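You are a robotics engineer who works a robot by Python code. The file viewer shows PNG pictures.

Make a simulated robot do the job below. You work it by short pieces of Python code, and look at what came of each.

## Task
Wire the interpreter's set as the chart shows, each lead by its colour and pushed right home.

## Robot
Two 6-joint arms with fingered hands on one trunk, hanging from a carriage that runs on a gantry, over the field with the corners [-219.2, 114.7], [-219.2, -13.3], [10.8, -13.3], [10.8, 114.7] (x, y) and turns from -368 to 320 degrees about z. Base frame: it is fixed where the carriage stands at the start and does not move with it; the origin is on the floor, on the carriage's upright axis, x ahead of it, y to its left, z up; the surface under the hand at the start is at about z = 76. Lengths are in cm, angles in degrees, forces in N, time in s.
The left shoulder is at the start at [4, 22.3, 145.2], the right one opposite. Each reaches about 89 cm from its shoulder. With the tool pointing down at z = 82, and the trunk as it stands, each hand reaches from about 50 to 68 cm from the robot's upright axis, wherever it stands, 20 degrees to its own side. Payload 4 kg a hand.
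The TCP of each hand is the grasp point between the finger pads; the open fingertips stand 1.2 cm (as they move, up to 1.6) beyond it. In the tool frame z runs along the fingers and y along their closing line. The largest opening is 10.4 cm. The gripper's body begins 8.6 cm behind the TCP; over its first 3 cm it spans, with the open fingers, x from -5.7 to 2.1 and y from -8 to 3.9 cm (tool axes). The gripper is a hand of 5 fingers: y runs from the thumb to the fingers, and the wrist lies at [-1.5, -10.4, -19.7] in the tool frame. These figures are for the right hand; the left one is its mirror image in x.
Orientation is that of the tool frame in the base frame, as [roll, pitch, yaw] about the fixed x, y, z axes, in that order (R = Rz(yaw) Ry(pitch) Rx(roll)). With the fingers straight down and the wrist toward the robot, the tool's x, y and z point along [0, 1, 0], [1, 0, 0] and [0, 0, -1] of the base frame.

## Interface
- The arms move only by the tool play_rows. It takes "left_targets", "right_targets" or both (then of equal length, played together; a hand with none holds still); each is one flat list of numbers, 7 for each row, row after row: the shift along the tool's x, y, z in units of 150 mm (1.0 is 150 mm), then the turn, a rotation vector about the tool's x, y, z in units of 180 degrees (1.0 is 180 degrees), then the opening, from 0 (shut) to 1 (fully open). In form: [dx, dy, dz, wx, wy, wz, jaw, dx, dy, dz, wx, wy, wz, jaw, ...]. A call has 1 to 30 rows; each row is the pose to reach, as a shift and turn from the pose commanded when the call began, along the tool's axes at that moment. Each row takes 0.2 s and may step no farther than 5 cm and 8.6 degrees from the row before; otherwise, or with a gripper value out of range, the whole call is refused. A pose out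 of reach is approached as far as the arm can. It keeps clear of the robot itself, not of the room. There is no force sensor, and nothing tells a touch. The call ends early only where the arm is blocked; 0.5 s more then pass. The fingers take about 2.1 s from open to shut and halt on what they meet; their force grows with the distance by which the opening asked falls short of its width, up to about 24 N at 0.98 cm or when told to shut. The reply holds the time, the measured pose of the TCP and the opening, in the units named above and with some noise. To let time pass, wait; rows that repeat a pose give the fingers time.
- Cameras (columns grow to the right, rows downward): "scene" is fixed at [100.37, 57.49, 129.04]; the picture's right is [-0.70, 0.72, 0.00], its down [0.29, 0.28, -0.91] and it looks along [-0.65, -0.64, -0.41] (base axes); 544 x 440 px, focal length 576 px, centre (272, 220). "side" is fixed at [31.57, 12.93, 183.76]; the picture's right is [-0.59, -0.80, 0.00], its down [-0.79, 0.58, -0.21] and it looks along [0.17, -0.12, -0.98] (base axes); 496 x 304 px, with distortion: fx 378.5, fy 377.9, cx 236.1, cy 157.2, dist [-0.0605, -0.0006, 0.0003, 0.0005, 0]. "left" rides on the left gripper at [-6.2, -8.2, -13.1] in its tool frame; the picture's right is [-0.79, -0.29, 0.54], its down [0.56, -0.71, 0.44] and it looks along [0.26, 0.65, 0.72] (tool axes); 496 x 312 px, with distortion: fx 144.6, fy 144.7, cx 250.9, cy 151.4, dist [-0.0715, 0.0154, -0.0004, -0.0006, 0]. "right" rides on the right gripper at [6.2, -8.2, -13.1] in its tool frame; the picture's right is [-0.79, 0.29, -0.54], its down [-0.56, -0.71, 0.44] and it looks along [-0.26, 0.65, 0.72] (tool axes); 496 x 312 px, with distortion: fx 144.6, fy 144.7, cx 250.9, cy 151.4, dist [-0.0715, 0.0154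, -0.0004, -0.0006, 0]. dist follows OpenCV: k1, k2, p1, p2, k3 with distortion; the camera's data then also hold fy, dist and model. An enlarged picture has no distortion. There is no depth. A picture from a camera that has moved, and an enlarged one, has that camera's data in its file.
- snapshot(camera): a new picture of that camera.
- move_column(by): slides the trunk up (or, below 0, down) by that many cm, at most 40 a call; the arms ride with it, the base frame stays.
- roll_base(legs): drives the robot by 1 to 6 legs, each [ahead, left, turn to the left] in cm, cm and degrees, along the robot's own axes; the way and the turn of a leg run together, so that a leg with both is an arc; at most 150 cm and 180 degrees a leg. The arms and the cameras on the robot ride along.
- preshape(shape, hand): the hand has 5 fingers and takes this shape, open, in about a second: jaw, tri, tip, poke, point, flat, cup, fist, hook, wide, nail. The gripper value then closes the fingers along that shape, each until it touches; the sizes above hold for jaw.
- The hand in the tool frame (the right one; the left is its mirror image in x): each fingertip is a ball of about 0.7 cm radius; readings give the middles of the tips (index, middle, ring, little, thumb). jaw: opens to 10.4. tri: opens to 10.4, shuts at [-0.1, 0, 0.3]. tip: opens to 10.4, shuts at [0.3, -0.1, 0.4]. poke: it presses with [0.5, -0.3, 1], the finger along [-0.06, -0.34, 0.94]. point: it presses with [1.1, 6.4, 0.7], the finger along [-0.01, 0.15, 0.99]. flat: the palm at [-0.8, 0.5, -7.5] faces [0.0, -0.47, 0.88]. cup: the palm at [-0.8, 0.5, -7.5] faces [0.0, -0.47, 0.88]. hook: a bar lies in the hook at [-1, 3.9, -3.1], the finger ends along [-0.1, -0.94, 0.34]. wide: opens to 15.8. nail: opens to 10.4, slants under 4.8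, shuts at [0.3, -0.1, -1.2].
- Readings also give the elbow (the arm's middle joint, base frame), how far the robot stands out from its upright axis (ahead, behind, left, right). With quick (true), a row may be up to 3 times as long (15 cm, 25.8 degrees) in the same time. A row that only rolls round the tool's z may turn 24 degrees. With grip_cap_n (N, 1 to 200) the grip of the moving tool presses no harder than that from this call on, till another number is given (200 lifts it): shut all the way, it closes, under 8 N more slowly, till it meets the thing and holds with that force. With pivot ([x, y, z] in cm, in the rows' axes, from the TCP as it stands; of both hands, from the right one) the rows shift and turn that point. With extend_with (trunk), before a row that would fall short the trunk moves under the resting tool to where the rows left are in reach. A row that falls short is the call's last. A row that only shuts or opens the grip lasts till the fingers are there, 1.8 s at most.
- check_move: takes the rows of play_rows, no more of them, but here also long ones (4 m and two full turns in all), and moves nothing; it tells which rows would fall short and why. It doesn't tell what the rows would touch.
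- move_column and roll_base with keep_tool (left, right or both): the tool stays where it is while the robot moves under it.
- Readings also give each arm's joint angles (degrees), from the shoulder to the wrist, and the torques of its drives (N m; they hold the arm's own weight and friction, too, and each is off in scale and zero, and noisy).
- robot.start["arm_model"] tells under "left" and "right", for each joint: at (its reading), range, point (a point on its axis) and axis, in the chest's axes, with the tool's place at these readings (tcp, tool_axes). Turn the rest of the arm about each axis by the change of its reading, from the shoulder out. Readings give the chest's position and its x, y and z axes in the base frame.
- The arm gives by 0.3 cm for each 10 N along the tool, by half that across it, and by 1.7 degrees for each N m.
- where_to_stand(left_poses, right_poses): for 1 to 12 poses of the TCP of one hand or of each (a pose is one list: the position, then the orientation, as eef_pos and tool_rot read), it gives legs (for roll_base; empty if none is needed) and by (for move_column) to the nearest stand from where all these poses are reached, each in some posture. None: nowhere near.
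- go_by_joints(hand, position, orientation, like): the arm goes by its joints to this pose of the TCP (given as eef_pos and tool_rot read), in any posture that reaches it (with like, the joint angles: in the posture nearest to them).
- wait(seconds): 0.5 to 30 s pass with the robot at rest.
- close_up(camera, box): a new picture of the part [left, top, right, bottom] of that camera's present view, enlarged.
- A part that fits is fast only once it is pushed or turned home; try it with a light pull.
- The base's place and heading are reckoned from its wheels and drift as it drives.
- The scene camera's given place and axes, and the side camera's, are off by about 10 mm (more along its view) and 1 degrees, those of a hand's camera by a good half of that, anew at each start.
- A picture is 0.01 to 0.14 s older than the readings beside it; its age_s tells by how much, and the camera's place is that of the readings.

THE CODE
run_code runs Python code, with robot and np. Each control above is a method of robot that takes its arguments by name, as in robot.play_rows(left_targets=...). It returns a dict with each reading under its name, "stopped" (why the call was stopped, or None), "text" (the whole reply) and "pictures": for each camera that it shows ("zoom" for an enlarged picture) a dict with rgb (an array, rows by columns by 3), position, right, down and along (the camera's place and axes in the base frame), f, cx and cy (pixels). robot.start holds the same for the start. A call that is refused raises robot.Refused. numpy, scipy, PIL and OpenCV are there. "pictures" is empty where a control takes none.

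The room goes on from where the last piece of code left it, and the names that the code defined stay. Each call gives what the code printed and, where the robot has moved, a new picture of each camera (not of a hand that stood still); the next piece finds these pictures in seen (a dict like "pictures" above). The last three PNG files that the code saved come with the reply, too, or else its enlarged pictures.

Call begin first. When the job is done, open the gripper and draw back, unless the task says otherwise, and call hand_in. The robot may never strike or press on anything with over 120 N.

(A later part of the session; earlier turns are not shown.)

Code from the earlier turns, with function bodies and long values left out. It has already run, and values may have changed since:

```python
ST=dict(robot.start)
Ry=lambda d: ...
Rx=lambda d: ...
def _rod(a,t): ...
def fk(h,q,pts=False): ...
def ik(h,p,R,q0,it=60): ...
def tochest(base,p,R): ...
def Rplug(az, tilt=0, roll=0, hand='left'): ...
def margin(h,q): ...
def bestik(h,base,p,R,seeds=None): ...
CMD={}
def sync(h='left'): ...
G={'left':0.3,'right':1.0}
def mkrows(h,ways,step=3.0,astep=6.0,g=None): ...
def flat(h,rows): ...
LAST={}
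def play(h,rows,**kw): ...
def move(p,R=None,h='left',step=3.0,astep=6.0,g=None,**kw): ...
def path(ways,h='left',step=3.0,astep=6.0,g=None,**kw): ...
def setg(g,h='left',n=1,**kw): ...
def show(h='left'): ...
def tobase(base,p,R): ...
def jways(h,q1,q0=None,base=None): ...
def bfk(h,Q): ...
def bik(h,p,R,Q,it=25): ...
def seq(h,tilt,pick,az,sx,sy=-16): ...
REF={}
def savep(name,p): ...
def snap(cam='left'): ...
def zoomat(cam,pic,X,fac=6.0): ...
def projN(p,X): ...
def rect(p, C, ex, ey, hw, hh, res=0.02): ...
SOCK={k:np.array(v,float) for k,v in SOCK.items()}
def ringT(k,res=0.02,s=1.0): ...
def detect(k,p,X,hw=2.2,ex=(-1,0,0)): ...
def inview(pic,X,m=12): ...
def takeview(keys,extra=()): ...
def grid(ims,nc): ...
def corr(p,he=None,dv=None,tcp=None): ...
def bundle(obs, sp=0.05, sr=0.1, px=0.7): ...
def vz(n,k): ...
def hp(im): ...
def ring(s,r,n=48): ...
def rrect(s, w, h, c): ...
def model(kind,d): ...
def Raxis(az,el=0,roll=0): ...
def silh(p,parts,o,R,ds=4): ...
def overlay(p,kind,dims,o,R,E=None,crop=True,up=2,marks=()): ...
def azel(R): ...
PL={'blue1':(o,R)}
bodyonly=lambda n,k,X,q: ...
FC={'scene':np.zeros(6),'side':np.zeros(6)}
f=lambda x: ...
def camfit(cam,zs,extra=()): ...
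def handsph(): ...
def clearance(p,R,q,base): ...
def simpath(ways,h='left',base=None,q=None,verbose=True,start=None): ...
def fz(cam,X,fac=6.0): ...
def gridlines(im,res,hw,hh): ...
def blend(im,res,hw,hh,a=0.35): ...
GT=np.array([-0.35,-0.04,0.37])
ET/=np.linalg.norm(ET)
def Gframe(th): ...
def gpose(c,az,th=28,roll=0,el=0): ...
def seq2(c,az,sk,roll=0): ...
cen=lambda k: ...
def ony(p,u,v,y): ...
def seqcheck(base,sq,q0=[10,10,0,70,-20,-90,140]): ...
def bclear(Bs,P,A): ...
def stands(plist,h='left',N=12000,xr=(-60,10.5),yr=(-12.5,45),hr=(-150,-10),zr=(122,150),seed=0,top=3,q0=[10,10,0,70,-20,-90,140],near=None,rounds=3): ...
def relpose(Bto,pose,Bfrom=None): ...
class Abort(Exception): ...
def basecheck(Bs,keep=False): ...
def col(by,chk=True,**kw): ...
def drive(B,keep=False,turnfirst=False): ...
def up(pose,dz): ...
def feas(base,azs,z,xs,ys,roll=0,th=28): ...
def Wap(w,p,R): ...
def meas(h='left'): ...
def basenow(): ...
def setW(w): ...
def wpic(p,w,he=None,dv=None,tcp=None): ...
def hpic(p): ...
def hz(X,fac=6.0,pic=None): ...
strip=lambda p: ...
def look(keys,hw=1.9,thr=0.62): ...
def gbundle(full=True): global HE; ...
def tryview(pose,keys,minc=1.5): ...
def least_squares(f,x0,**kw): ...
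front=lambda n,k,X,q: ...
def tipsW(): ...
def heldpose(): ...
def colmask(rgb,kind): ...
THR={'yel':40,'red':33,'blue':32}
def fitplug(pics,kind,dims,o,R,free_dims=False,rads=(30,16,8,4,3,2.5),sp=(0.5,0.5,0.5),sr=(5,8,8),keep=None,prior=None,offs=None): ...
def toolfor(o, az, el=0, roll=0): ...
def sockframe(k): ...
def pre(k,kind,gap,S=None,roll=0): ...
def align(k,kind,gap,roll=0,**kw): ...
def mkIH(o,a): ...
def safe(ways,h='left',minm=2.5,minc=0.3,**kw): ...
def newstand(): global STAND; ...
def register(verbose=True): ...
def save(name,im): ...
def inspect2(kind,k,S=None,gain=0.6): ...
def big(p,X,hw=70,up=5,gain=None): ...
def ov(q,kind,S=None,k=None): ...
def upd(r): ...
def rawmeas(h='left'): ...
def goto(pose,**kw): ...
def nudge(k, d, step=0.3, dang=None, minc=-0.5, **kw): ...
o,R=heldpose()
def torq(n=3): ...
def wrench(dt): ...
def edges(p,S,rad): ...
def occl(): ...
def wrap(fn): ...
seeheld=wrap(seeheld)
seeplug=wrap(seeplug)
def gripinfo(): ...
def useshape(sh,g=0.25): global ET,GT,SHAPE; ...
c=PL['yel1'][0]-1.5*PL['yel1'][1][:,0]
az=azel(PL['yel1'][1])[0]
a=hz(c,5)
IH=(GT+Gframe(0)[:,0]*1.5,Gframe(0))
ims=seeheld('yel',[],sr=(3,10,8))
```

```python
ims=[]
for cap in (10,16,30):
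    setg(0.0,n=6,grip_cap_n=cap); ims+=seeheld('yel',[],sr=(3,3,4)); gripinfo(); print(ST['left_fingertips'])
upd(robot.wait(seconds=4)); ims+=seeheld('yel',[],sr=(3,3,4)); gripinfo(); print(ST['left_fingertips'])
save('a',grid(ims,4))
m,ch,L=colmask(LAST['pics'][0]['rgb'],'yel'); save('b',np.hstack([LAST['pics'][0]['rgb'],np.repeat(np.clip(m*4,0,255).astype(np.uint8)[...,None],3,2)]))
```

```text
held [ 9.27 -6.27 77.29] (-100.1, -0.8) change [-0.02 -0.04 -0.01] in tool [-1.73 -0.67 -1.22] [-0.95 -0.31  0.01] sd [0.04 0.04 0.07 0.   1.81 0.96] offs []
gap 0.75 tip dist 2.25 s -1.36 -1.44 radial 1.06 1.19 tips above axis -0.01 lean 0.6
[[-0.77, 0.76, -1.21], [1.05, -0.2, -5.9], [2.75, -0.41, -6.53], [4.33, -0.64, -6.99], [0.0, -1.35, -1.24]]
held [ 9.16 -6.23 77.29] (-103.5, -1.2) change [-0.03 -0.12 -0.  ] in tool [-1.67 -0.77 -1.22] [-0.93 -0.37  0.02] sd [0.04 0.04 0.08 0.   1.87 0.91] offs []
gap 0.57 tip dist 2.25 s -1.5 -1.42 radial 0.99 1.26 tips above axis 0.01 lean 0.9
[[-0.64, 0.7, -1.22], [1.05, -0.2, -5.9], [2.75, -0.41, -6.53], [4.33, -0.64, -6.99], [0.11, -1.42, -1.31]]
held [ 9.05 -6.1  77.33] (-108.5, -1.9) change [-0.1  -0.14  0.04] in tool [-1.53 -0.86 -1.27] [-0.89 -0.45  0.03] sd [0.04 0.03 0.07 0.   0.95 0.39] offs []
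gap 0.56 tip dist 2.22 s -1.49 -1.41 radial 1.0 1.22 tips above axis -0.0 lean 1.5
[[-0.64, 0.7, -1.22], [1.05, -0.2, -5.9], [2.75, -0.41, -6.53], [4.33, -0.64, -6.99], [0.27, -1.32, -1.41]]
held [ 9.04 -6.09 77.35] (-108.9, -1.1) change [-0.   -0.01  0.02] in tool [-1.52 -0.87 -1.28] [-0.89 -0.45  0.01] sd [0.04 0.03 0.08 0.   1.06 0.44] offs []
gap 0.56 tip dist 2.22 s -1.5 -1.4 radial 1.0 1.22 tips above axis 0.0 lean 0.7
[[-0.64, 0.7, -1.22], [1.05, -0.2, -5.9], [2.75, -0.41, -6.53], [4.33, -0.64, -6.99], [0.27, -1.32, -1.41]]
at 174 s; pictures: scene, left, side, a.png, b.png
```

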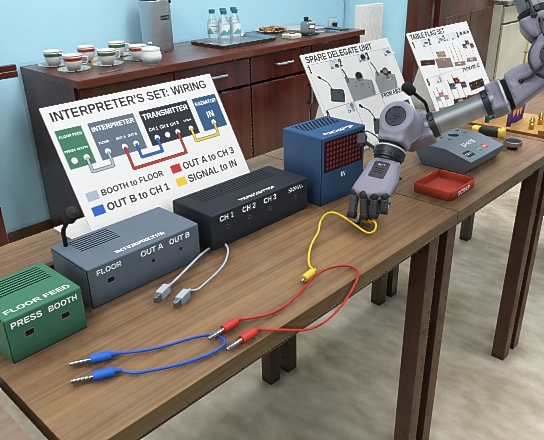

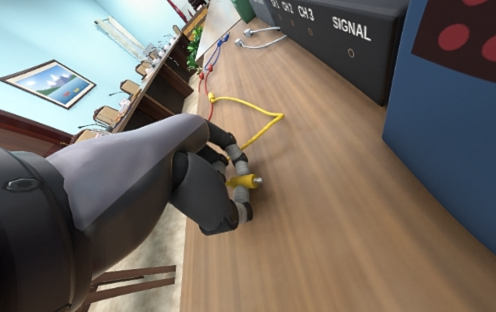

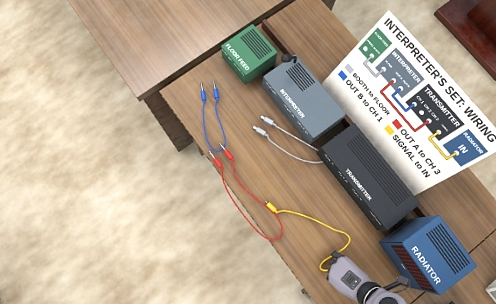

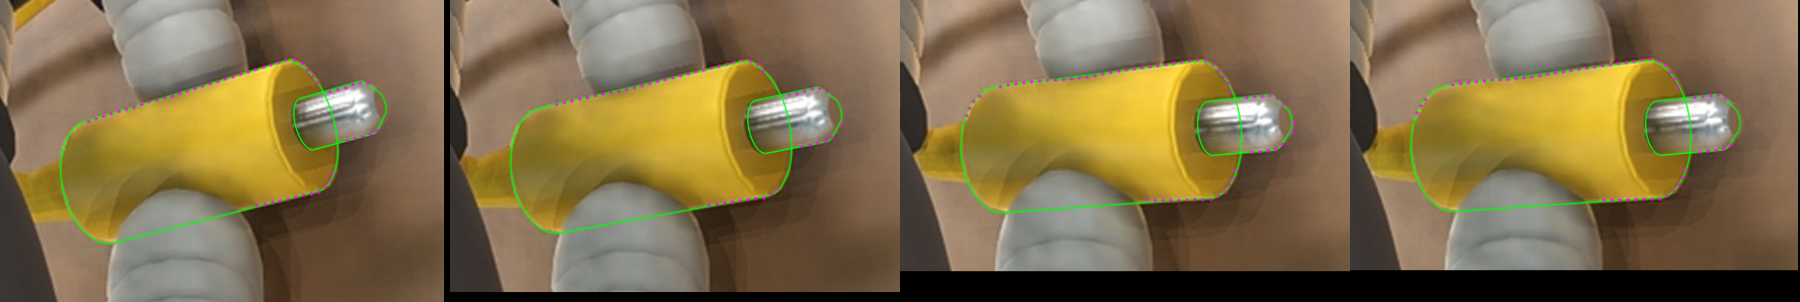

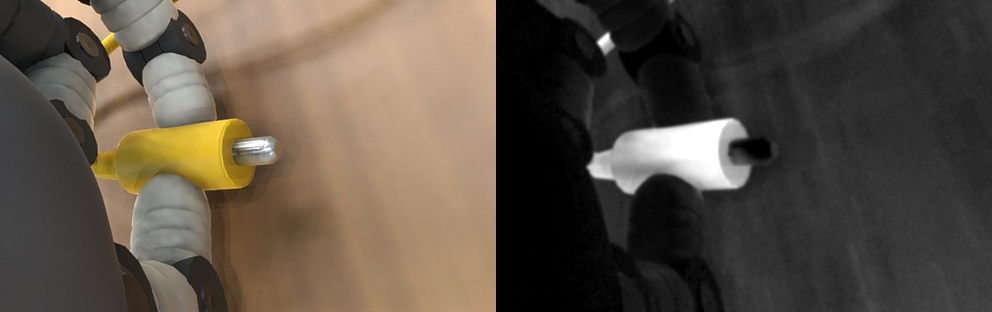

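```python
def putdown(k,zc=76.78):
    o,R=heldpose(); cz=(o-1.4*R[:,0])[2]; p,Rt=CMD['left']
    safe([(p+[0,0,zc-cz],Rt)],step=0.4,minc=-1); snap(); o,R=heldpose(); o[2]=zc; PL[k]=(o,R if k.startswith('grey') else Raxis(azel(R)[0]))
    setg(0.25,n=2,grip_cap_n=200); p,Rt=CMD['left']; safe([(p+[0,0,2.5],Rt)],step=1.0,minc=-1)
def pick(k,th=22,s=1.6,press=0.12,hover=True,zc=None,cams=(),dyaw=0):
    global IH
    kind=k[:-1]; ims=[]
    cc=lambda:PL[k][0]-s*PL[k][1][:,0]; az=lambda:azel(PL[k][1])[0]+dyaw
    if hover:
        goto(gpose(cc()+[0,0,2.6]-1.0*PL[k][1][:,0],az(),th),minc=-0.5); ims+=seeplug(k,cams,keep=bodyonly,offs=3.,sp=(.5,.5,.1),sr=(1,1,8))
    c=cc(); c[2]=ZC if zc is None else zc
    safe([gpose(c+[0,0,1.8],az(),th),gpose(c+[0,0,0.5],az(),th)],step=0.8,minc=-1)
    for dz_ in (0.25,0.1,-0.05,-0.2,-0.35):
        safe([gpose(c+[0,0,dz_],az(),th)],step=0.4,minc=-2); snap(); p,R=meas(); lag=(p-CMD['left'][0])[2]
        if dz_==0.25: lag0=lag
        print(dz_,'lag',round(lag,2),'tips z',tipsW()[:,2],ST['left_joint torques'])
        if lag-lag0>press: break
    ims.append(hz(c,5)['rgb'])
    setg(0.0,n=3,grip_cap_n=5); snap(); print(ST['left_finger_gap'],ST['left_fingertips'],tipsW()[:,2])
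    p,R=meas(); IH=(R.T@(PL[k][0]-p),R.T@PL[k][1]); p,R=CMD['left']
    safe([(p+[0,0,1.0],R)],step=0.4,minc=-2); ims+=seeheld(kind,[],sr=(3,5,8)); gripinfo()
    return ims
ZC=76.78
putdown('yel1')
ims=seeplug('yel1',['scene'],keep=bodyonly,offs=3.,sp=(.5,.5,.1),sr=(1,1,10))
ims+=pick('yel1'); save('a',grid(ims,3))
```

```text
sim: margin 34.0 err 0.01 q [-32.  25.  95. -20. -55.  91.] clear (2.2, 'thumb', 'table')
sim: margin 31.6 err 0.0 q [-34.  28. 101. -18. -59.  92.] clear (2.4, 'cam', 'rad')
yel1 [ 9.11 -6.47 76.76] (-110.4, 0.3) moved [ 0.26 -0.36 -0.02]
sim: margin 19.9 err 0.01 q [-46.  42.  92. -17. -17. 111.] clear (2.7, 'hand', 'table')
sim: margin 19.9 err 0.01 q [-46.  42.  92. -17. -17. 111.] clear (2.7, 'hand', 'table')
yel1 [ 9.17 -6.41 76.67] (-110.2, 0.2) moved [ 0.06  0.06 -0.1 ]
sim: margin 22.3 err 0.0 q [-42.  37.  89. -12. -17. 101.] clear (0.7, 'hand', 'table')
sim: margin 24.9 err 0.0 q [-41.  36.  89. -12. -17. 100.] clear (0.4, 'hand', 'table')
0.25 lag -0.05 tips z [76.94 77.  ] [-1.54, 10.41, -0.65, 3.45, -0.9, 0.32, -0.09]
sim: margin 25.1 err 0.0 q [-41.  36.  89. -12. -17. 100.] clear (0.3, 'hand', 'table')
0.1 lag 0.07 tips z [76.92 76.97] [-0.97, 10.25, 0.21, 3.38, -0.85, 0.28, -0.15]
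0.94 [[-0.62, 0.85, -1.21], [1.0, -0.48, -5.41], [2.54, -0.71, -6.18], [4.25, -0.86, -6.83], [-0.07, -1.52, -1.35]] [76.92 77.02]
sim: margin 23.5 err 0.0 q [-43.  38.  91. -13. -18. 103.] clear (1.3, 'hand', 'table')
held [ 8.92 -6.38 78.47] (-113.5, 15.6) change [-0.08 -0.31  0.87] in tool [-2.01 -0.75 -1.2 ] [-0.95 -0.3   0.11] sd [0.01 0.03 0.07 0.   1.02 0.54] offs []
gap 0.94 tip dist 2.44 s -1.8 -1.63 radial 1.13 1.31 tips above axis -0.11 lean 6.2
at 184 s; pictures: scene, left, side, a.png
```

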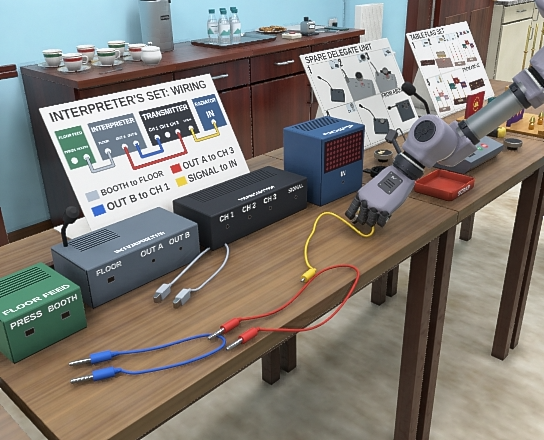

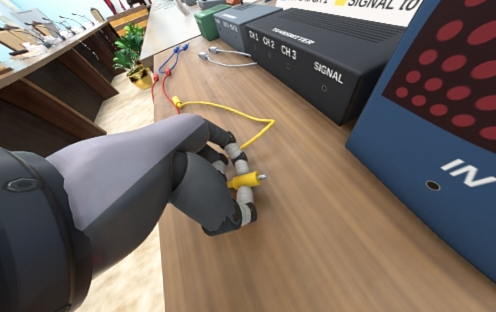

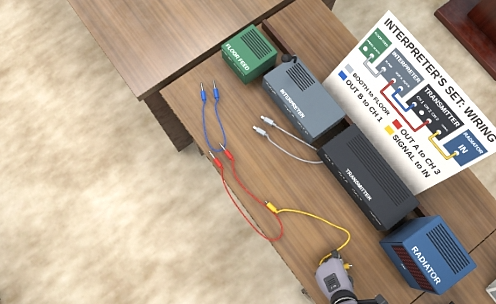

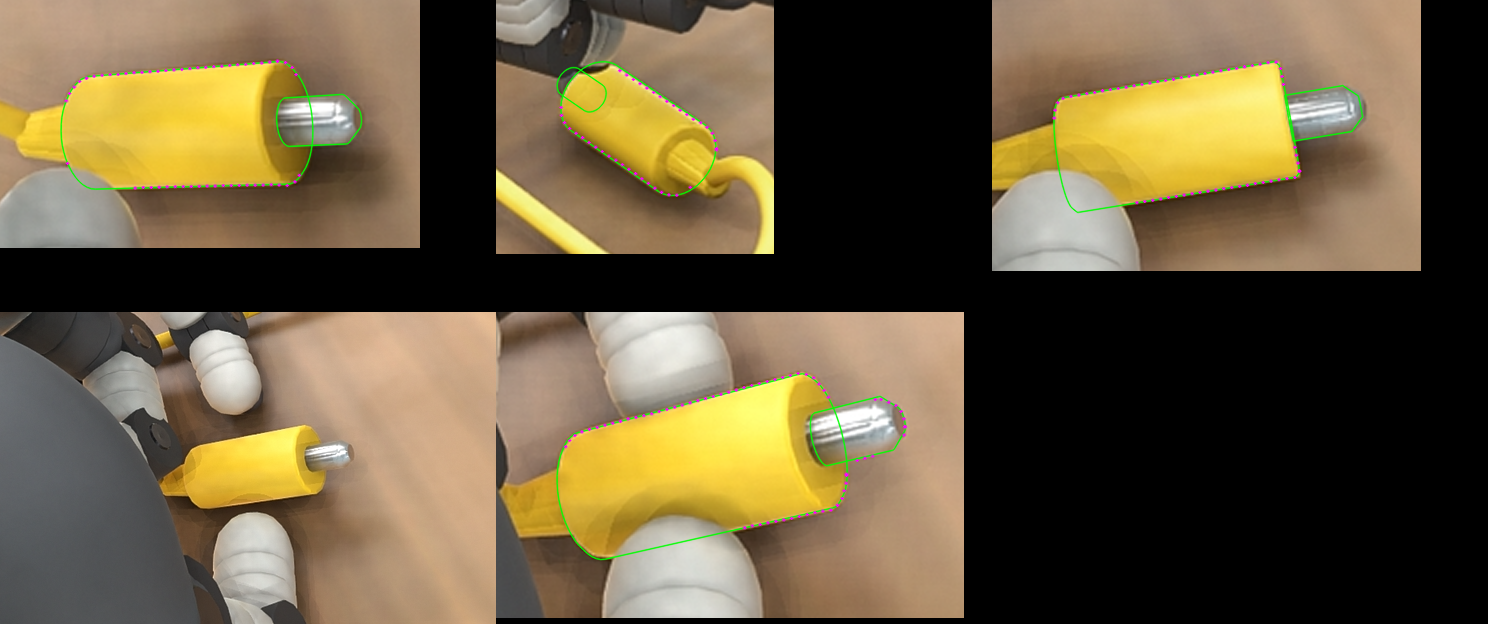

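```python
THR['yel']=34
setg(0.0,n=5,grip_cap_n=10); ims=seeheld('yel',[],sr=(3,4,5)); gripinfo()
p,R=CMD['left']; safe([(p+[0,0,3],R)],step=1,minc=-1)
safe([toolfor([15,-6,82],-60,0,0),toolfor([19,-5,82],-25,0,0)],step=2,astep=5)
ims+=seeheld('yel',['scene'],sr=(3,5,5),offs=6.); gripinfo(); save('a',grid(ims,3))
o,R=heldpose(); savep('b',fz('scene',o+[0,0,5],4)); savep('c',fz('side',o+[0,0,5],4))
```

```text
held [ 8.86 -6.31 78.51] (-116.1, 16.3) change [-0.02 -0.08  0.05] in tool [-1.98 -0.83 -1.25] [-0.94 -0.34  0.09] sd [0.02 0.03 0.07 0.   0.98 0.51] offs []
gap 0.72 tip dist 2.18 s -1.81 -1.67 radial 1.1 1.11 tips above axis -0.2 lean 5.4
sim: margin 18.1 err 0.02 q [-48.  44.  96. -17. -20. 113.] clear (4.3, 'hand', 'table')
sim: margin 12.1 err 0.0 q [  -5.   29.   82.    2. -103.  139.] clear (-0.3, 'wrist2', 'rad')
Traceback (most recent call last):
  File "code69", line 5, in <module>
    safe([toolfor([15,-6,82],-60,0,0),toolfor([19,-5,82],-25,0,0)],step=2,astep=5)
    ~~~~^^^^^^^^^^^^^^^^^^^^^^^^^^^^^^^^^^^^^^^^^^^^^^^^^^^^^^^^^^^^^^^^^^^^^^^^^^
  File "code51", line 4, in safe
    if me>0.3 or mm<minm or LAST['cl'][0]<minc: raise Abort('not moved')
                                                ^^^^^^^^^^^^^^^^^^^^^^^^
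Abort: not moved
at 186 s; pictures: scene, left, side, 539_zoom.png
```

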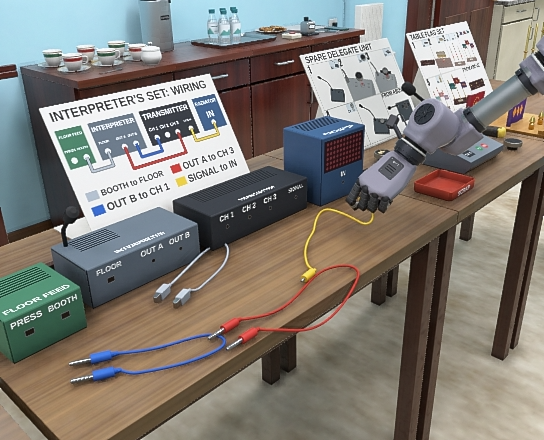

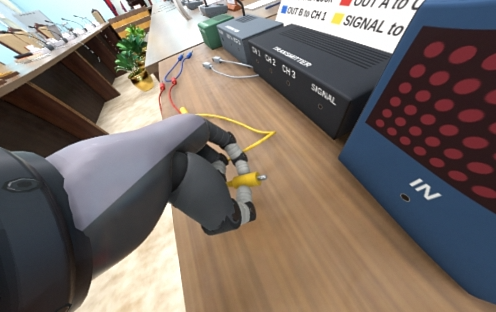

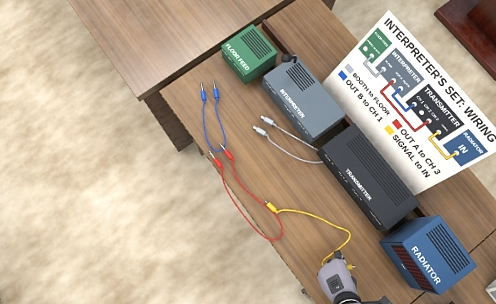

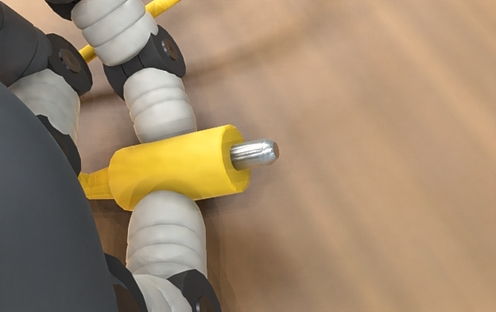

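```python
w=[toolfor([14,-5,84],-75,0,-10),toolfor([22,-4,85],-45,0,-5)]
safe(w,step=2,astep=5)
ims=seeheld('yel',['scene'],sr=(3,5,5),offs=6.); gripinfo(); save('a',grid(ims,3))
o,R=heldpose(); savep('b',fz('scene',o+[0,0,5],4)); savep('c',fz('side',o+[0,0,5],4))
for ro in(-15,-25,-35): simpath([pre('SIG','yel',7,roll=ro),pre('SIG','yel',-1,roll=ro)])
```

```text
sim: margin 18.4 err 0.0 q [-14.  41.  91.  12. -92. 127.] clear (4.8, 'hand', 'table')
held [21.87 -3.9  84.84] (-45.8, 1.7) change [-0.02  0.02 -0.01] in tool [-1.97 -0.8  -1.24] [-0.93 -0.35  0.07] sd [0.02 0.03 0.06 0.   0.48 0.28] offs [ 4.03 -6.43]
gap 0.73 tip dist 2.18 s -1.82 -1.63 radial 1.03 1.16 tips above axis -0.14 lean 3.7
sim: margin 24.6 err 0.0 q [ -4.  22.  88.  -1. -81.  80.] clear (-0.7, 'thumb', 'trans')
sim: margin 24.3 err 0.0 q [  0.  25.  84.  10. -86.  76.] clear (-0.7, 'thumb', 'trans')
sim: margin 23.8 err 0.0 q [  5.  27.  78.  21. -91.  71.] clear (-0.6, 'thumb', 'trans')
at 190 s; pictures: scene, left, side, a.png, b.png, c.png
```

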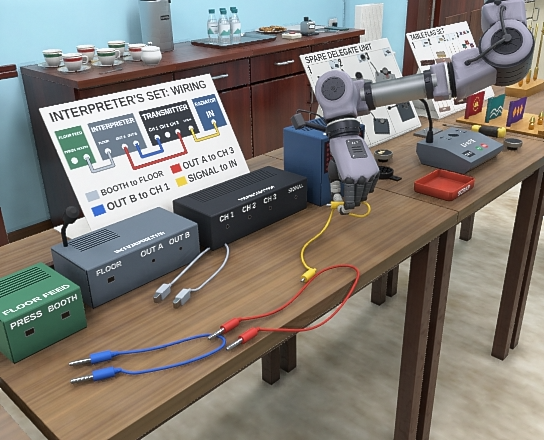

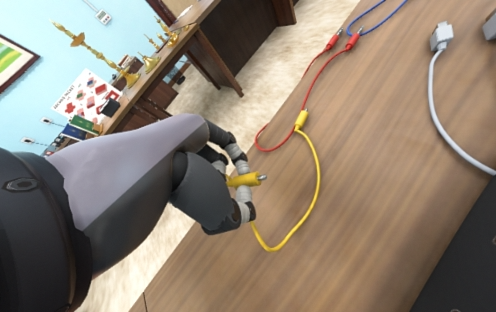

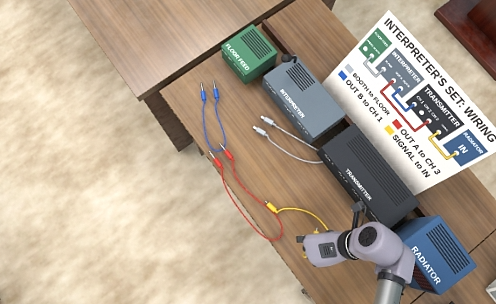

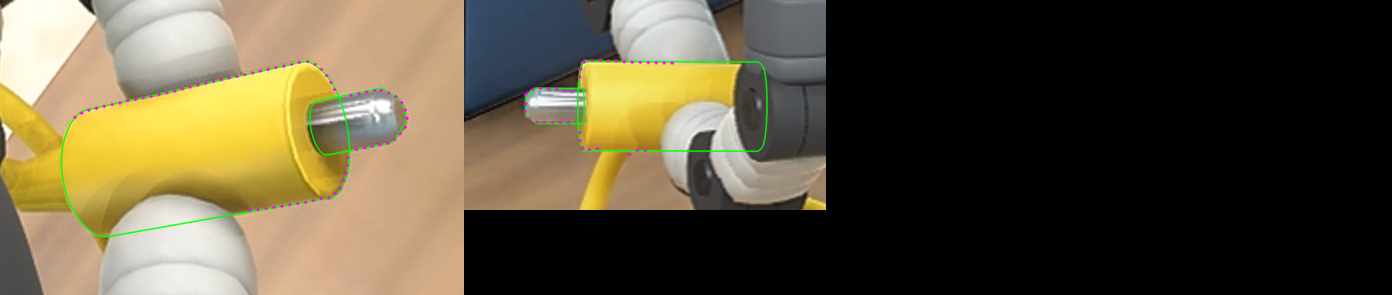

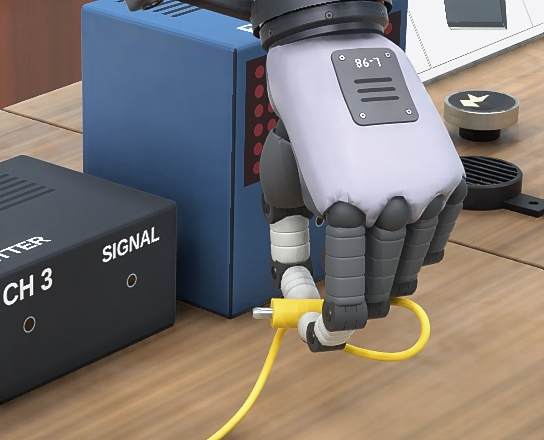

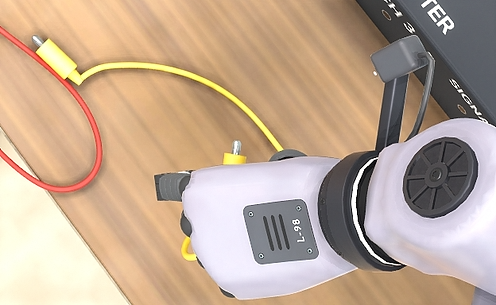

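```python
safe([toolfor([15,-6,81],-70,0,0),toolfor([12,-6.5,78.2],-85,0,0)],step=2,astep=5,minc=-0.5); setg(0.0,n=2,grip_cap_n=5)
putdown('yel1'); p,R=CMD['left']; safe([(p+[0,0,3],R)])
useshape('tip'); ims=seeplug('yel1',['scene'],keep=bodyonly,offs=3.,sp=(.5,.5,.1),sr=(1,1,10))
ims+=pick('yel1',th=0,s=1.45,press=0.18); save('a',grid(ims,3))
```

```text
sim: margin 24.6 err 0.0 q [-28.  26.  95. -16. -65. 104.] clear (1.0, 'cam', 'rad')
sim: margin 35.1 err 0.0 q [-26.  25.  91. -17. -63. 104.] clear (1.4, 'cam', 'rad')
sim: margin 37.3 err 0.0 q [-29.  28.  97. -15. -67. 104.] clear (1.4, 'cam', 'rad')
sim: margin 34.6 err 0.0 q [-31.  31. 104. -11. -72. 105.] clear (2.0, 'cam', 'rad')
yel1 [11.99 -6.26 76.78] (-88.6, -0.1) moved [-0.07  0.22  0.  ]
sim: margin 32.8 err 0.0 q [-33.  32. 102. -12. -66.  97.] clear (2.1, 'cam', 'rad')
sim: margin 32.8 err 0.0 q [-33.  32. 102. -12. -66.  97.] clear (2.5, 'cam', 'rad')
yel1 [11.92 -6.14 76.86] (-88.6, -0.1) moved [-0.08  0.11  0.08]
sim: margin 35.1 err 0.0 q [-30.  28.  97. -15. -63.  95.] clear (1.6, 'cam', 'rad')
sim: margin 36.6 err 0.01 q [-29.  28.  96. -15. -63.  95.] clear (1.6, 'cam', 'rad')
0.25 lag -0.04 tips z [77.01 77.03] [1.18, 9.67, 0.08, 4.42, -1.8, 0.03, -0.19]
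sim: margin 36.7 err 0.01 q [-29.  28.  96. -15. -63.  95.] clear (1.6, 'cam', 'rad')
0.1 lag 0.08 tips z [76.9 77. ] [1.38, 9.33, -0.27, 4.04, -1.62, -0.04, -0.03]
sim: margin 36.9 err 0.01 q [-29.  28.  96. -15. -62.  94.] clear (1.6, 'cam', 'rad')
-0.05 lag 0.2 tips z [76.93 76.97] [-0.68, 9.17, -0.57, 4.56, -1.18, 0.1, -0.06]
0.51 [[-0.62, 0.98, 0.5], [0.97, -0.37, -5.48], [2.7, -0.7, -6.24], [4.18, -0.88, -6.83], [0.08, -1.19, 0.27]] [77.02 77.23]
sim: margin 36.0 err 0.02 q [-30.  29.  98. -14. -64.  95.] clear (1.6, 'cam', 'rad')
held [11.54 -6.08 77.43] (-92.2, -2.1) change [-0.1  -0.04 -0.07] in tool [-1.74 -0.67  0.72] [-0.95 -0.31  0.03] sd [0.04 0.04 0.09 0.   1.87 0.81] offs []
gap 0.46 tip dist 2.3 s -1.55 -1.6 radial 1.18 1.16 tips above axis 0.24 lean 1.9
at 208 s; pictures: scene, left, side, a.png
```

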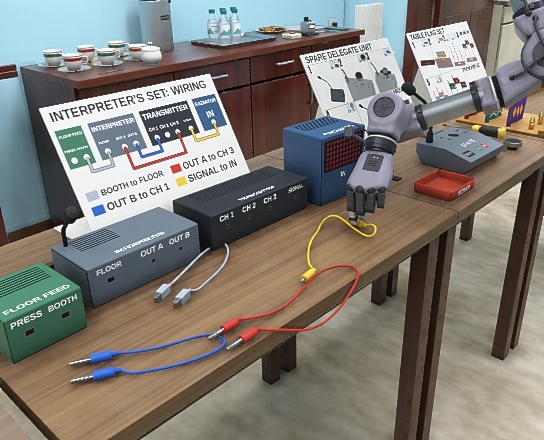

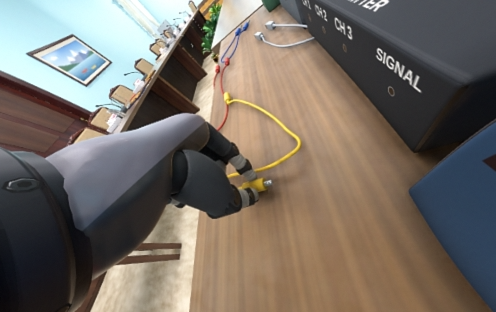

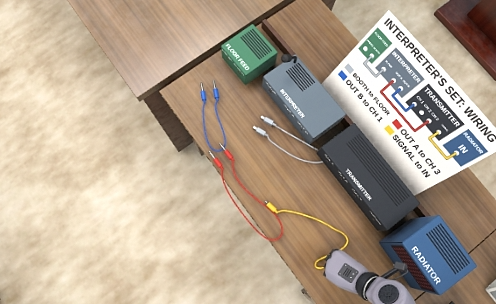

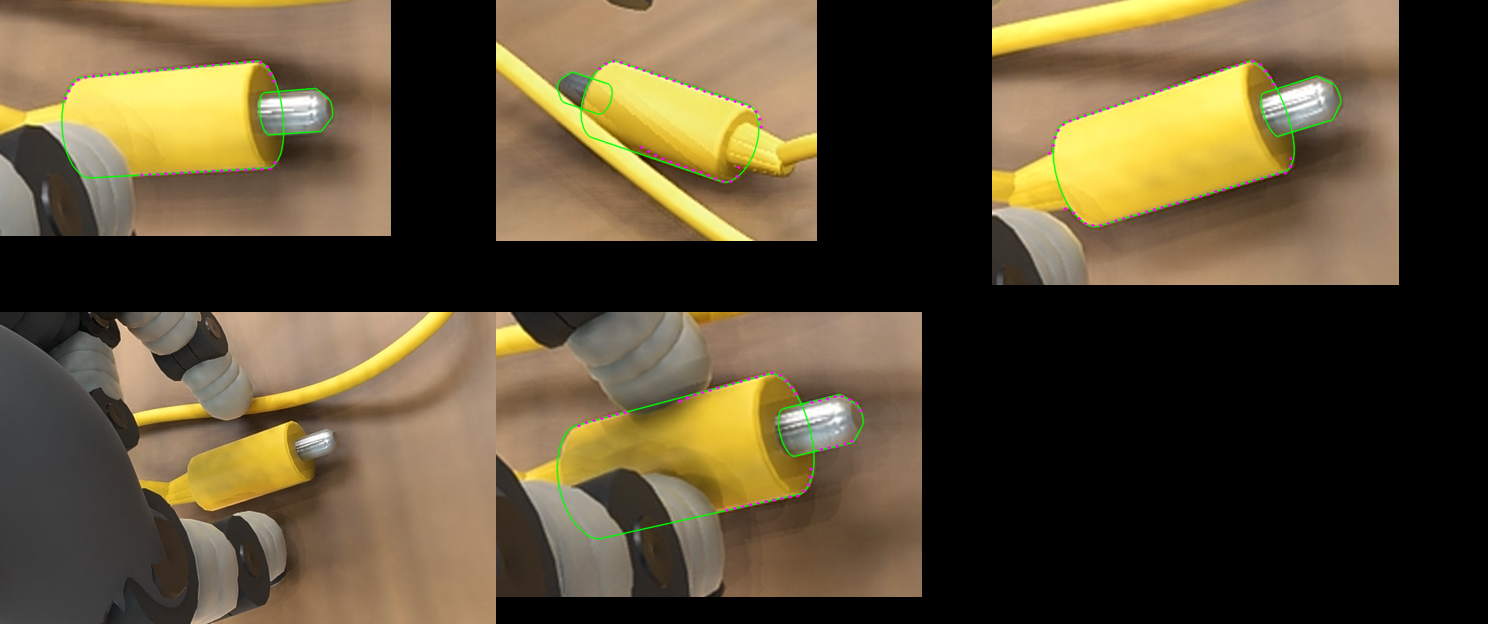

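```python
A_=corr(REF['s3'],FC['scene']); B_=corr(REF['t3'],FC['side']); C_=hz([25,-22,83.5],4)
out=[]
for zt in np.arange(82.6,84.6,0.1):
    I=[hp(rect(p,[25,-21.5,zt],[1,0,0],[0,-1,0],5,1.5)).ravel() for p in (A_,C_)]; out.append((round(zt,1),round(float(np.corrcoef(I)[0,1]),2)))
print(sorted(out,key=lambda o:-o[1])[:3])
save('a',np.vstack([blend(rect(A_,[25,-19.11,81],[-1,0,0],[0,0,-1],14,5),0.02,14,5),blend(rect(corr(REF['s2'],FC['scene']),[53,-19.1,81],[-1,0,0],[0,0,-1],14,5),0.02,14,5)]))
for x in (18,24,30):
    for ro in(-30,-45): simpath([gpose([14,-7,82],-80,20,-15),gpose([x,-12,87],-40,30,ro),gpose([x,-18.5,85.5],0,30,ro),gpose([x,-18.7,84],0,30,ro)])
```

```text
numpy/lib/_function_base_impl.py:3065: RuntimeWarning: invalid value encountered in divide
  c /= stddev[:, None]
numpy/lib/_function_base_impl.py:3066: RuntimeWarning: invalid value encountered in divide
  c /= stddev[None, :]
[(np.float64(83.4), 0.04), (np.float64(83.8), 0.04), (np.float64(83.9), 0.04)]
sim: margin 0.0 err 2.2 q [ -3.  23.  96.   6. -91. 172.] clear (-0.7, 'hand', 'rad')
sim: margin 0.0 err 5.57 q [-13.  32. 102.  20. -74. 172.] clear (-0.2, 'hand', 'rad')
sim: margin 0.0 err 0.89 q [  4.  28.  85.  10. -87. 172.] clear (1.1, 'hand', 'trans')
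sim: margin 0.0 err 3.58 q [ -6.  36.  92.  26. -72. 172.] clear (1.1, 'hand', 'trans')
sim: margin 3.7 err 0.0 q [ 13.  30.  70.  12. -81. 168.] clear (1.1, 'hand', 'trans')
sim: margin 0.0 err 0.49 q [  4.  37.  78.  29. -69. 172.] clear (1.1, 'hand', 'trans')
at 208 s; pictures: a.png
```

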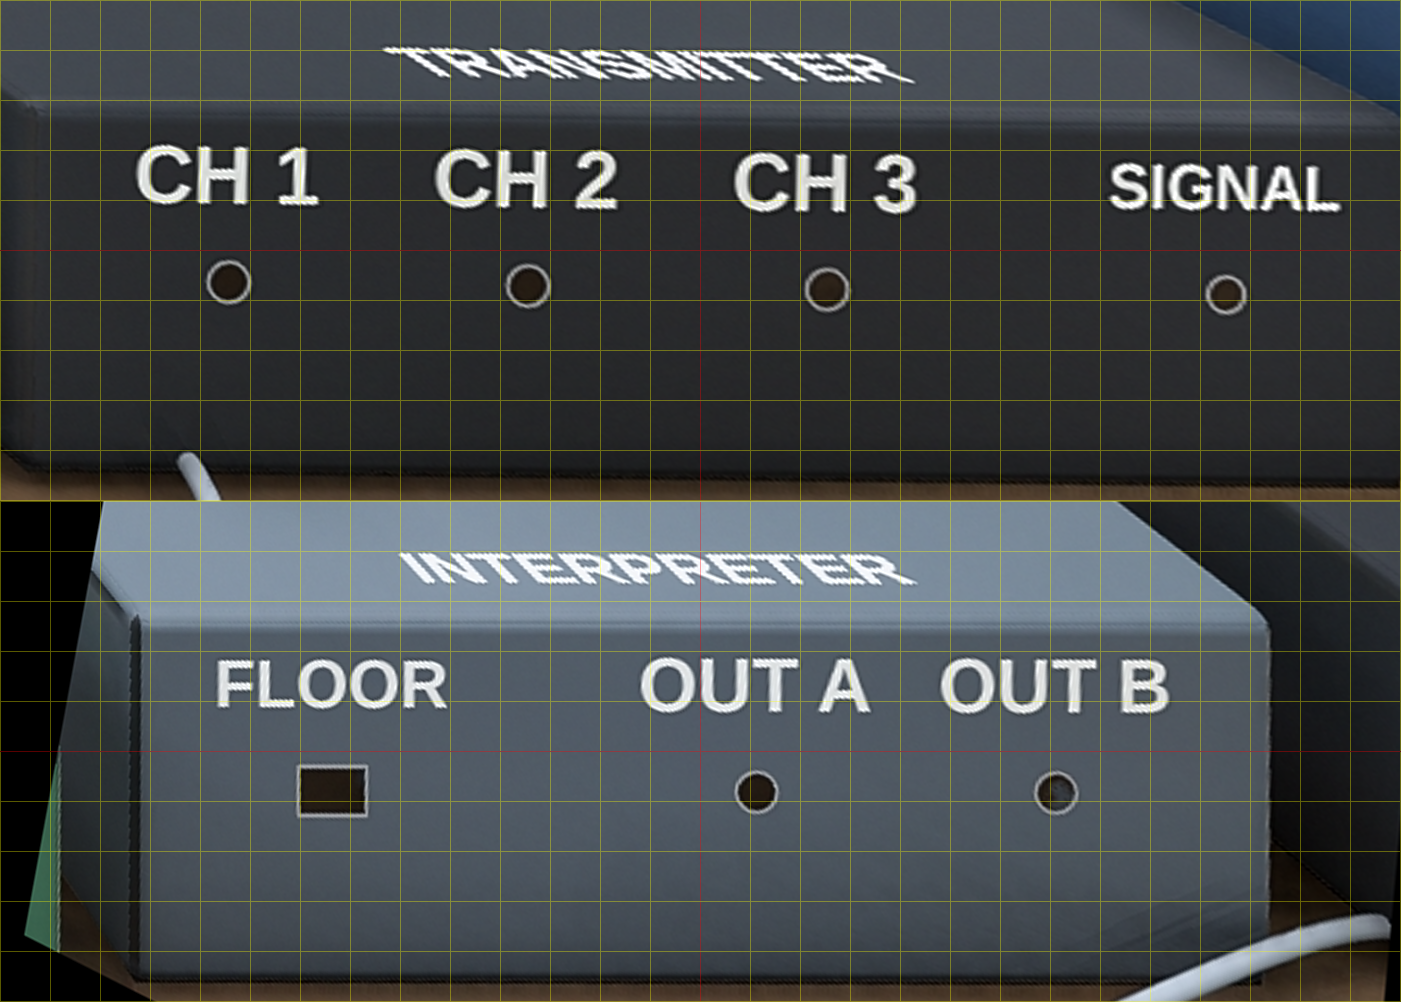

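```python
for x in (26,31):
    sq=[gpose([12,-5,80],-90,5),gpose([x,-12,87],-40,30,-35),gpose([x,-18.7,84],0,30,-40),gpose([x,-12,87],-40,30,-35),gpose([10,-9,82],-85,30,0),gpose(SOCK['IN']+[0,6,0],-93,30,5),gpose(SOCK['IN']+[0,1.2,0],-93,30,5)]
    B=stands(sq,near=basenow(),q0=ST['left_joint angles'],top=2)
```

```text
[-57. -12. -53. 137.] score 19 mg 19 cl 5.1 [[-14, 35, 82, -1, -53, 83], [-25, 22, 93, -17, -33, 100]]
[-57. -10. -53. 136.] score 18 mg 18 cl 5.0 [[-12, 35, 84, -1, -57, 82], [-22, 21, 95, -16, -37, 98]]
[-52. -10. -54. 138.] score 18 mg 18 cl 5.1 [[-19, 30, 89, -8, -57, 88], [-27, 14, 95, -26, -34, 103]]
[-52. -12. -53. 137.] score 18 mg 18 cl 5.0 [[-22, 34, 92, -6, -57, 88], [-30, 17, 99, -24, -34, 102]]
at 208 s; pictures: none, as the robot has not moved
```

```python
drive((-52,-11,-54,137),keep=True); newstand(); DET=[]; look(['SIG','CH3','CH2','IN'],hw=2.2); register()
ims=seeheld('yel',[],sr=(3,4,5)); gripinfo()
safe([gpose([15,-7,81],-80,10,-10),gpose([24,-10,85],-55,20,-25)],step=2,astep=5); look(['CH1','CH2','CH3','OUTB'],hw=2.2); register()
ims+=seeheld('yel',[],sr=(3,4,5)); gripinfo()
safe([gpose([31,-14,87],-20,28,-35),gpose([31,-17.3,86.2],0,30,-40)],step=2,astep=5)
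ims+=seeheld('yel',['scene'],sr=(3,4,5)); gripinfo(); save('a',grid(ims,4)); savep('b',fz('scene',[31,-18,85])); savep('c',hz([31,-18.5,85],4))
```

```text
basecheck (1.7, 'cam', 'rad') 35.855687632073696
base [-51.98 -10.93 -54.16 136.66]
SIG 0.83 CH3 0.94 CH2 0.82 
W [ 0.25  0.08 -0.13  0.1 ] rms px 0.4889060285097725 n 3
held [11.57 -6.18 77.47] (-92.3, -2.5) change [-0.   -0.   -0.02] in tool [-1.73 -0.67  0.74] [-0.95 -0.31  0.04] sd [0.04 0.04 0.09 0.   1.55 0.67] offs []
gap 0.46 tip dist 2.3 s -1.55 -1.6 radial 1.19 1.16 tips above axis 0.24 lean 2.5
sim: margin 42.1 err 0.0 q [  6.  43.  71.  33. -73. 101.] clear (1.5, 'cam', 'rad')
CH1 0.83 CH2 0.9 CH3 0.88 OUTB 0.76 
W [ 0.24 -0.05 -0.1  -0.3 ] rms px 2.545224395030213 n 7
held [ 24.81 -11.41  85.15] (-51.3, 17.3) change [-0.03  0.02 -0.11] in tool [-1.7  -0.64  0.84] [-0.95 -0.31  0.04] sd [0.03 0.04 0.09 0.   1.13 0.53] offs []
gap 0.45 tip dist 2.1 s -1.55 -1.56 radial 0.99 1.22 tips above axis 0.34 lean 2.4
sim: margin 14.6 err 0.0 q [ 26.  32.  53.  21. -70. 157.] clear (3.2, 'hand', 'trans')
held [ 32.48 -17.27  86.86] (14.5, 25.1) change [ 0.07 -0.12  0.08] in tool [-1.73 -0.77  0.76] [-0.94 -0.34  0.03] sd [0.03 0.03 0.08 0.   0.36 0.24] offs [-0.86 -0.6 ]
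gap 0.45 tip dist 2.1 s -1.65 -1.59 radial 1.03 1.14 tips above axis 0.28 lean 1.7
at 217 s; pictures: scene, right, left, side, a.png, b.png, c.png
```

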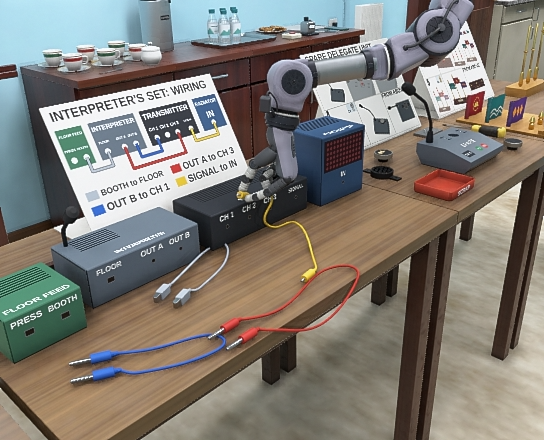

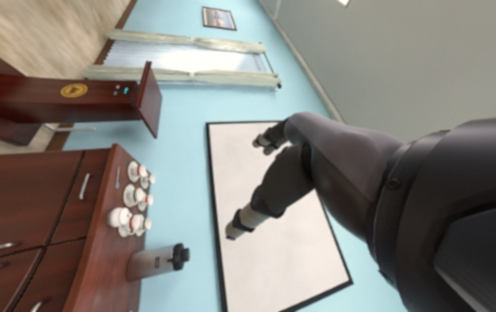

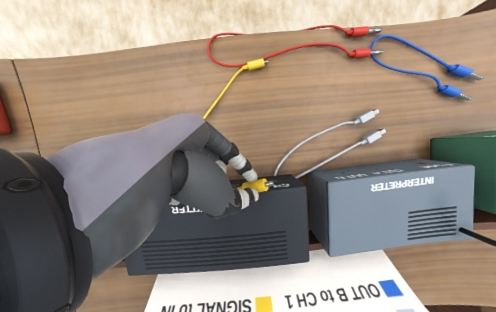

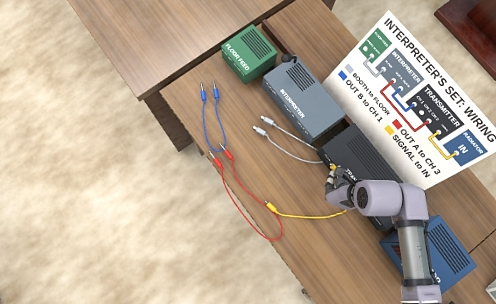

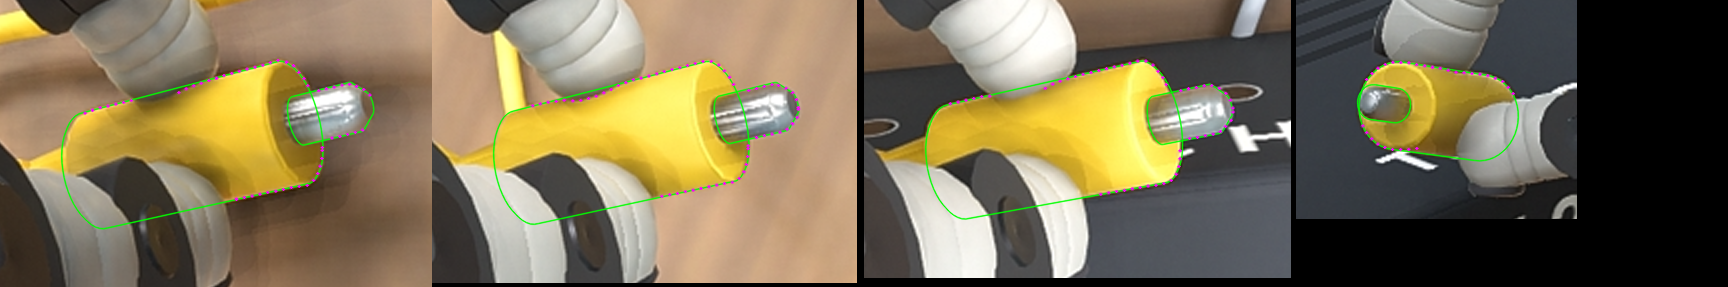

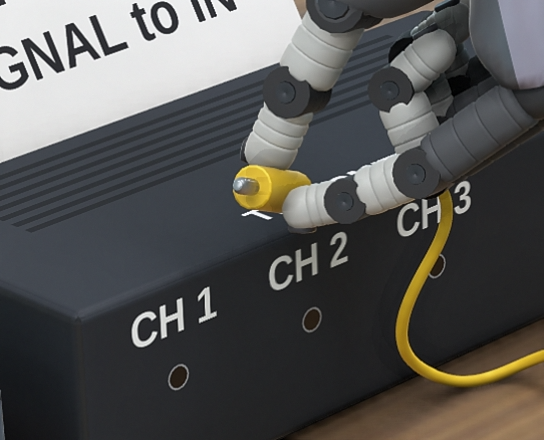

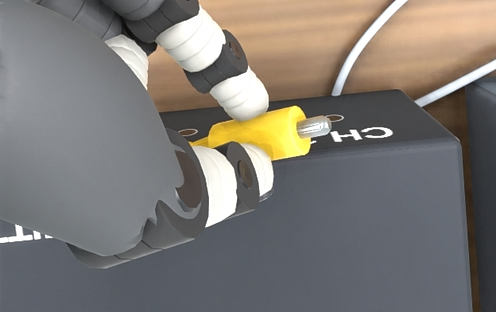

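```python
E0=np.array([31,-18.72,84.35]); upv=np.array([0,0.643,0.766]); ims=[]
safe([gpose(E0+upv*1.6,0,30,-40)],step=0.5,minc=-1)
for d_ in (0.8,0.5,0.25):
    safe([gpose(E0+upv*d_,0,30,-40)],step=0.15,minc=-1); ims+=seeheld('yel',['scene'],sr=(3,10,6),offs=3.); gripinfo(); print('lag',meas()[0]-CMD['left'][0])
save('a',grid(ims,4)); savep('b',LAST['pics'][1]); savep('c',LAST['pics'][0])
```

```text
sim: margin 15.0 err 0.0 q [ 27.  31.  51.  20. -69. 157.] clear (2.6, 'hand', 'trans')
sim: margin 15.5 err 0.0 q [ 28.  31.  48.  19. -67. 156.] clear (1.8, 'hand', 'trans')
held [ 32.67 -18.22  85.65] (13.0, 24.6) change [-0.   -0.01 -0.06] in tool [-1.72 -0.78  0.83] [-0.93 -0.35  0.05] sd [0.03 0.02 0.06 0.   0.37 0.23] offs [1.79 0.52]
gap 0.45 tip dist 2.1 s -1.66 -1.58 radial 1.03 1.16 tips above axis 0.32 lean 2.8
lag [0.13 0.05 0.18]
sim: margin 15.7 err 0.01 q [ 29.  30.  47.  19. -67. 156.] clear (1.6, 'hand', 'trans')
held [ 32.77 -19.12  84.64] (-4.8, 4.3) change [-0.32 -0.11 -1.03] in tool [-1.33 -0.76  1.83] [-0.81 -0.33  0.49] sd [0.03 0.02 0.07 0.   0.78 0.36] offs [1.45 3.16]
gap 0.43 tip dist 1.53 s -1.8 -1.8 radial 1.16 1.16 tips above axis 0.87 lean 29.5
lag [0.06 0.07 0.16]
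sim: margin 15.8 err 0.02 q [ 29.  30.  46.  19. -66. 156.] clear (1.4, 'hand', 'trans')
held [ 32.89 -19.04  84.52] (-5.3, 3.0) change [-0.   -0.05  0.06] in tool [-1.34 -0.82  1.77] [-0.8  -0.32  0.51] sd [0.01 0.02 0.07 0.   0.78 0.33] offs [-1.6 -1.8]
gap 0.34 tip dist 1.57 s -1.69 -1.8 radial 1.11 0.99 tips above axis 0.7 lean 30.8
lag [0.19 0.31 0.15]
at 222 s; pictures: scene, left, side, a.png, b.png, c.png
```

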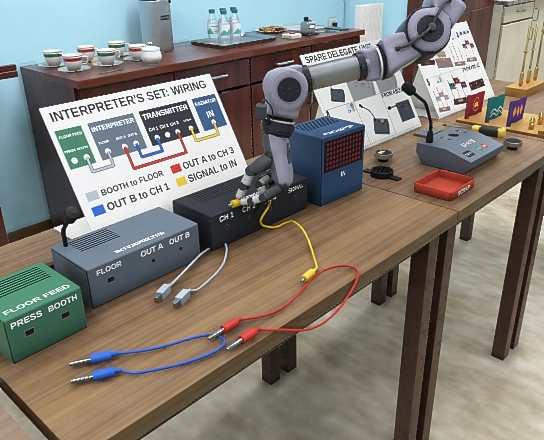

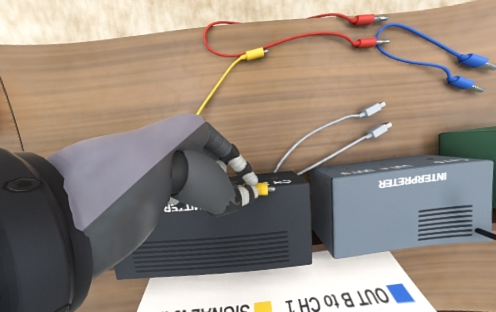

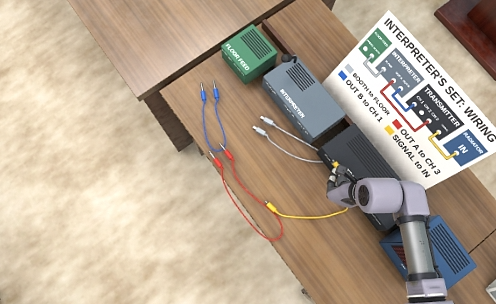

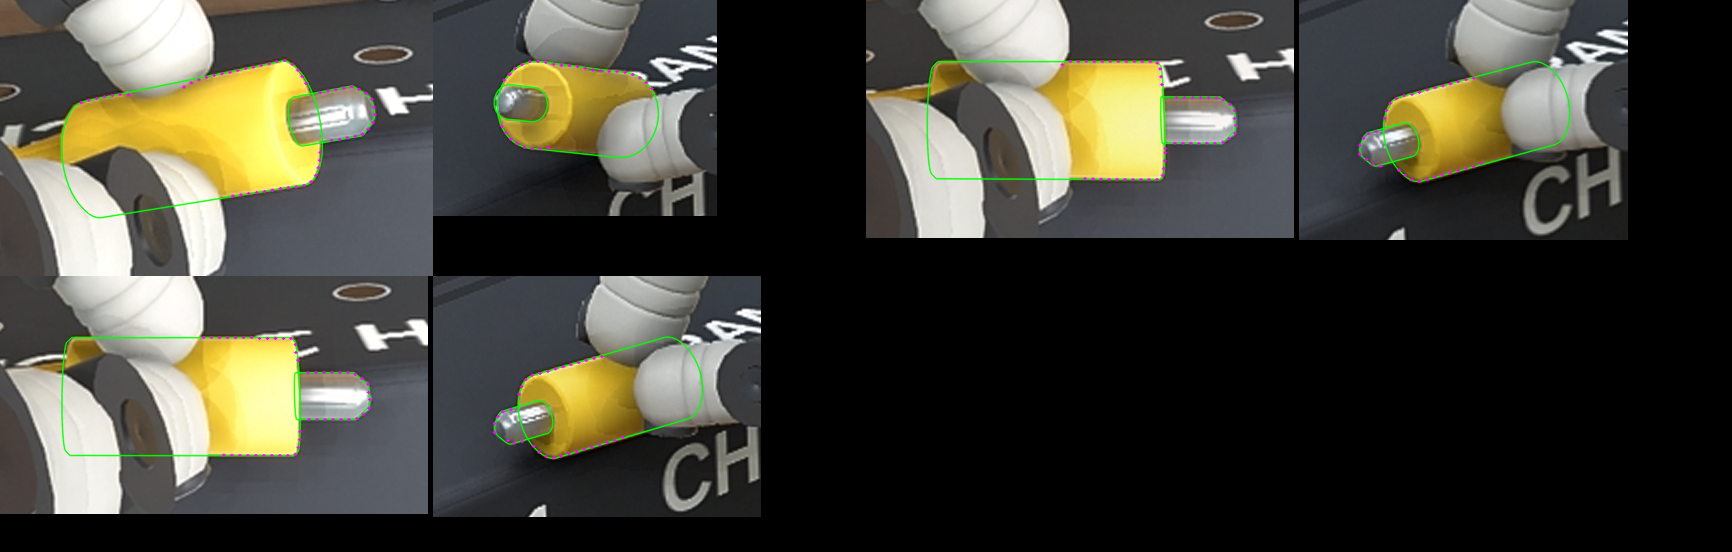

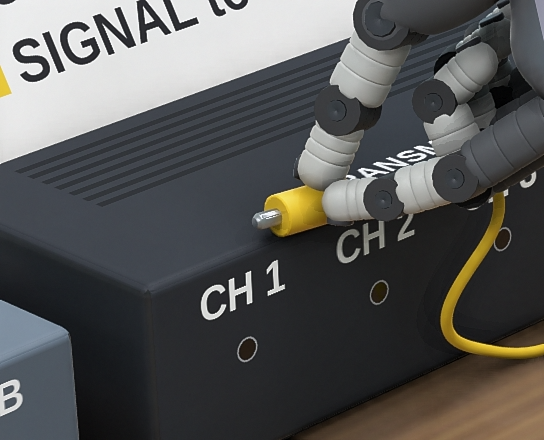

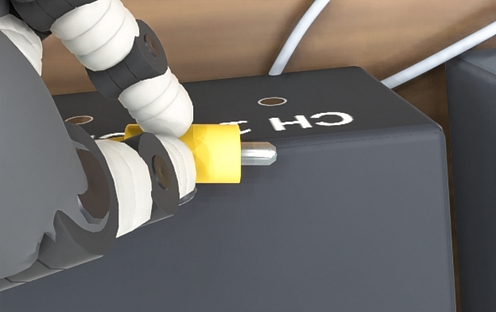

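```python
p,R=CMD['left']; o,Rp=heldpose(); PLo=(o,Rp); ax=o-1.7*Rp[:,0]; print('plug axis',ax,'tips',tipsW())
play('left',[(p,R,0.135)]*2+[(p-upv*0.15*i,R,0.135) for i in (1,2,3)]+[(p-upv*0.45,R,0.135)]*2); snap()
p1,R1=meas(); IH=(R1.T@(o-p1),R1.T@Rp)
ims=seeheld('yel',['scene'],sr=(3,6,6),offs=3.); gripinfo(); print('lag',meas()[0]-CMD['left'][0],tipsW())
save('a',grid(ims,4)); savep('b',LAST['pics'][1]); savep('c',LAST['pics'][0])
```

```text
plug axis [ 31.2  -18.88  84.43] tips [[ 31.31 -17.78  84.51]
 [ 31.04 -19.05  85.4 ]]
held [ 32.93 -19.79  84.55] (-7.3, 0.0) change [ 0.11 -0.62 -0.42] in tool [-1.44 -1.08  1.67] [-0.77 -0.3   0.56] sd [0.01 0.02 0.06 0.   0.53 0.21] offs [ 1.03 -0.04]
gap 1.41 tip dist 3.19 s -2.1 -1.71 radial 2.16 1.11 tips above axis 0.38 lean 34.3
lag [ 0.14 -0.08  0.26] [[ 31.09 -17.67  83.46]
 [ 31.16 -20.11  85.52]]
at 225 s; pictures: scene, left, side, a.png, b.png, c.png
```

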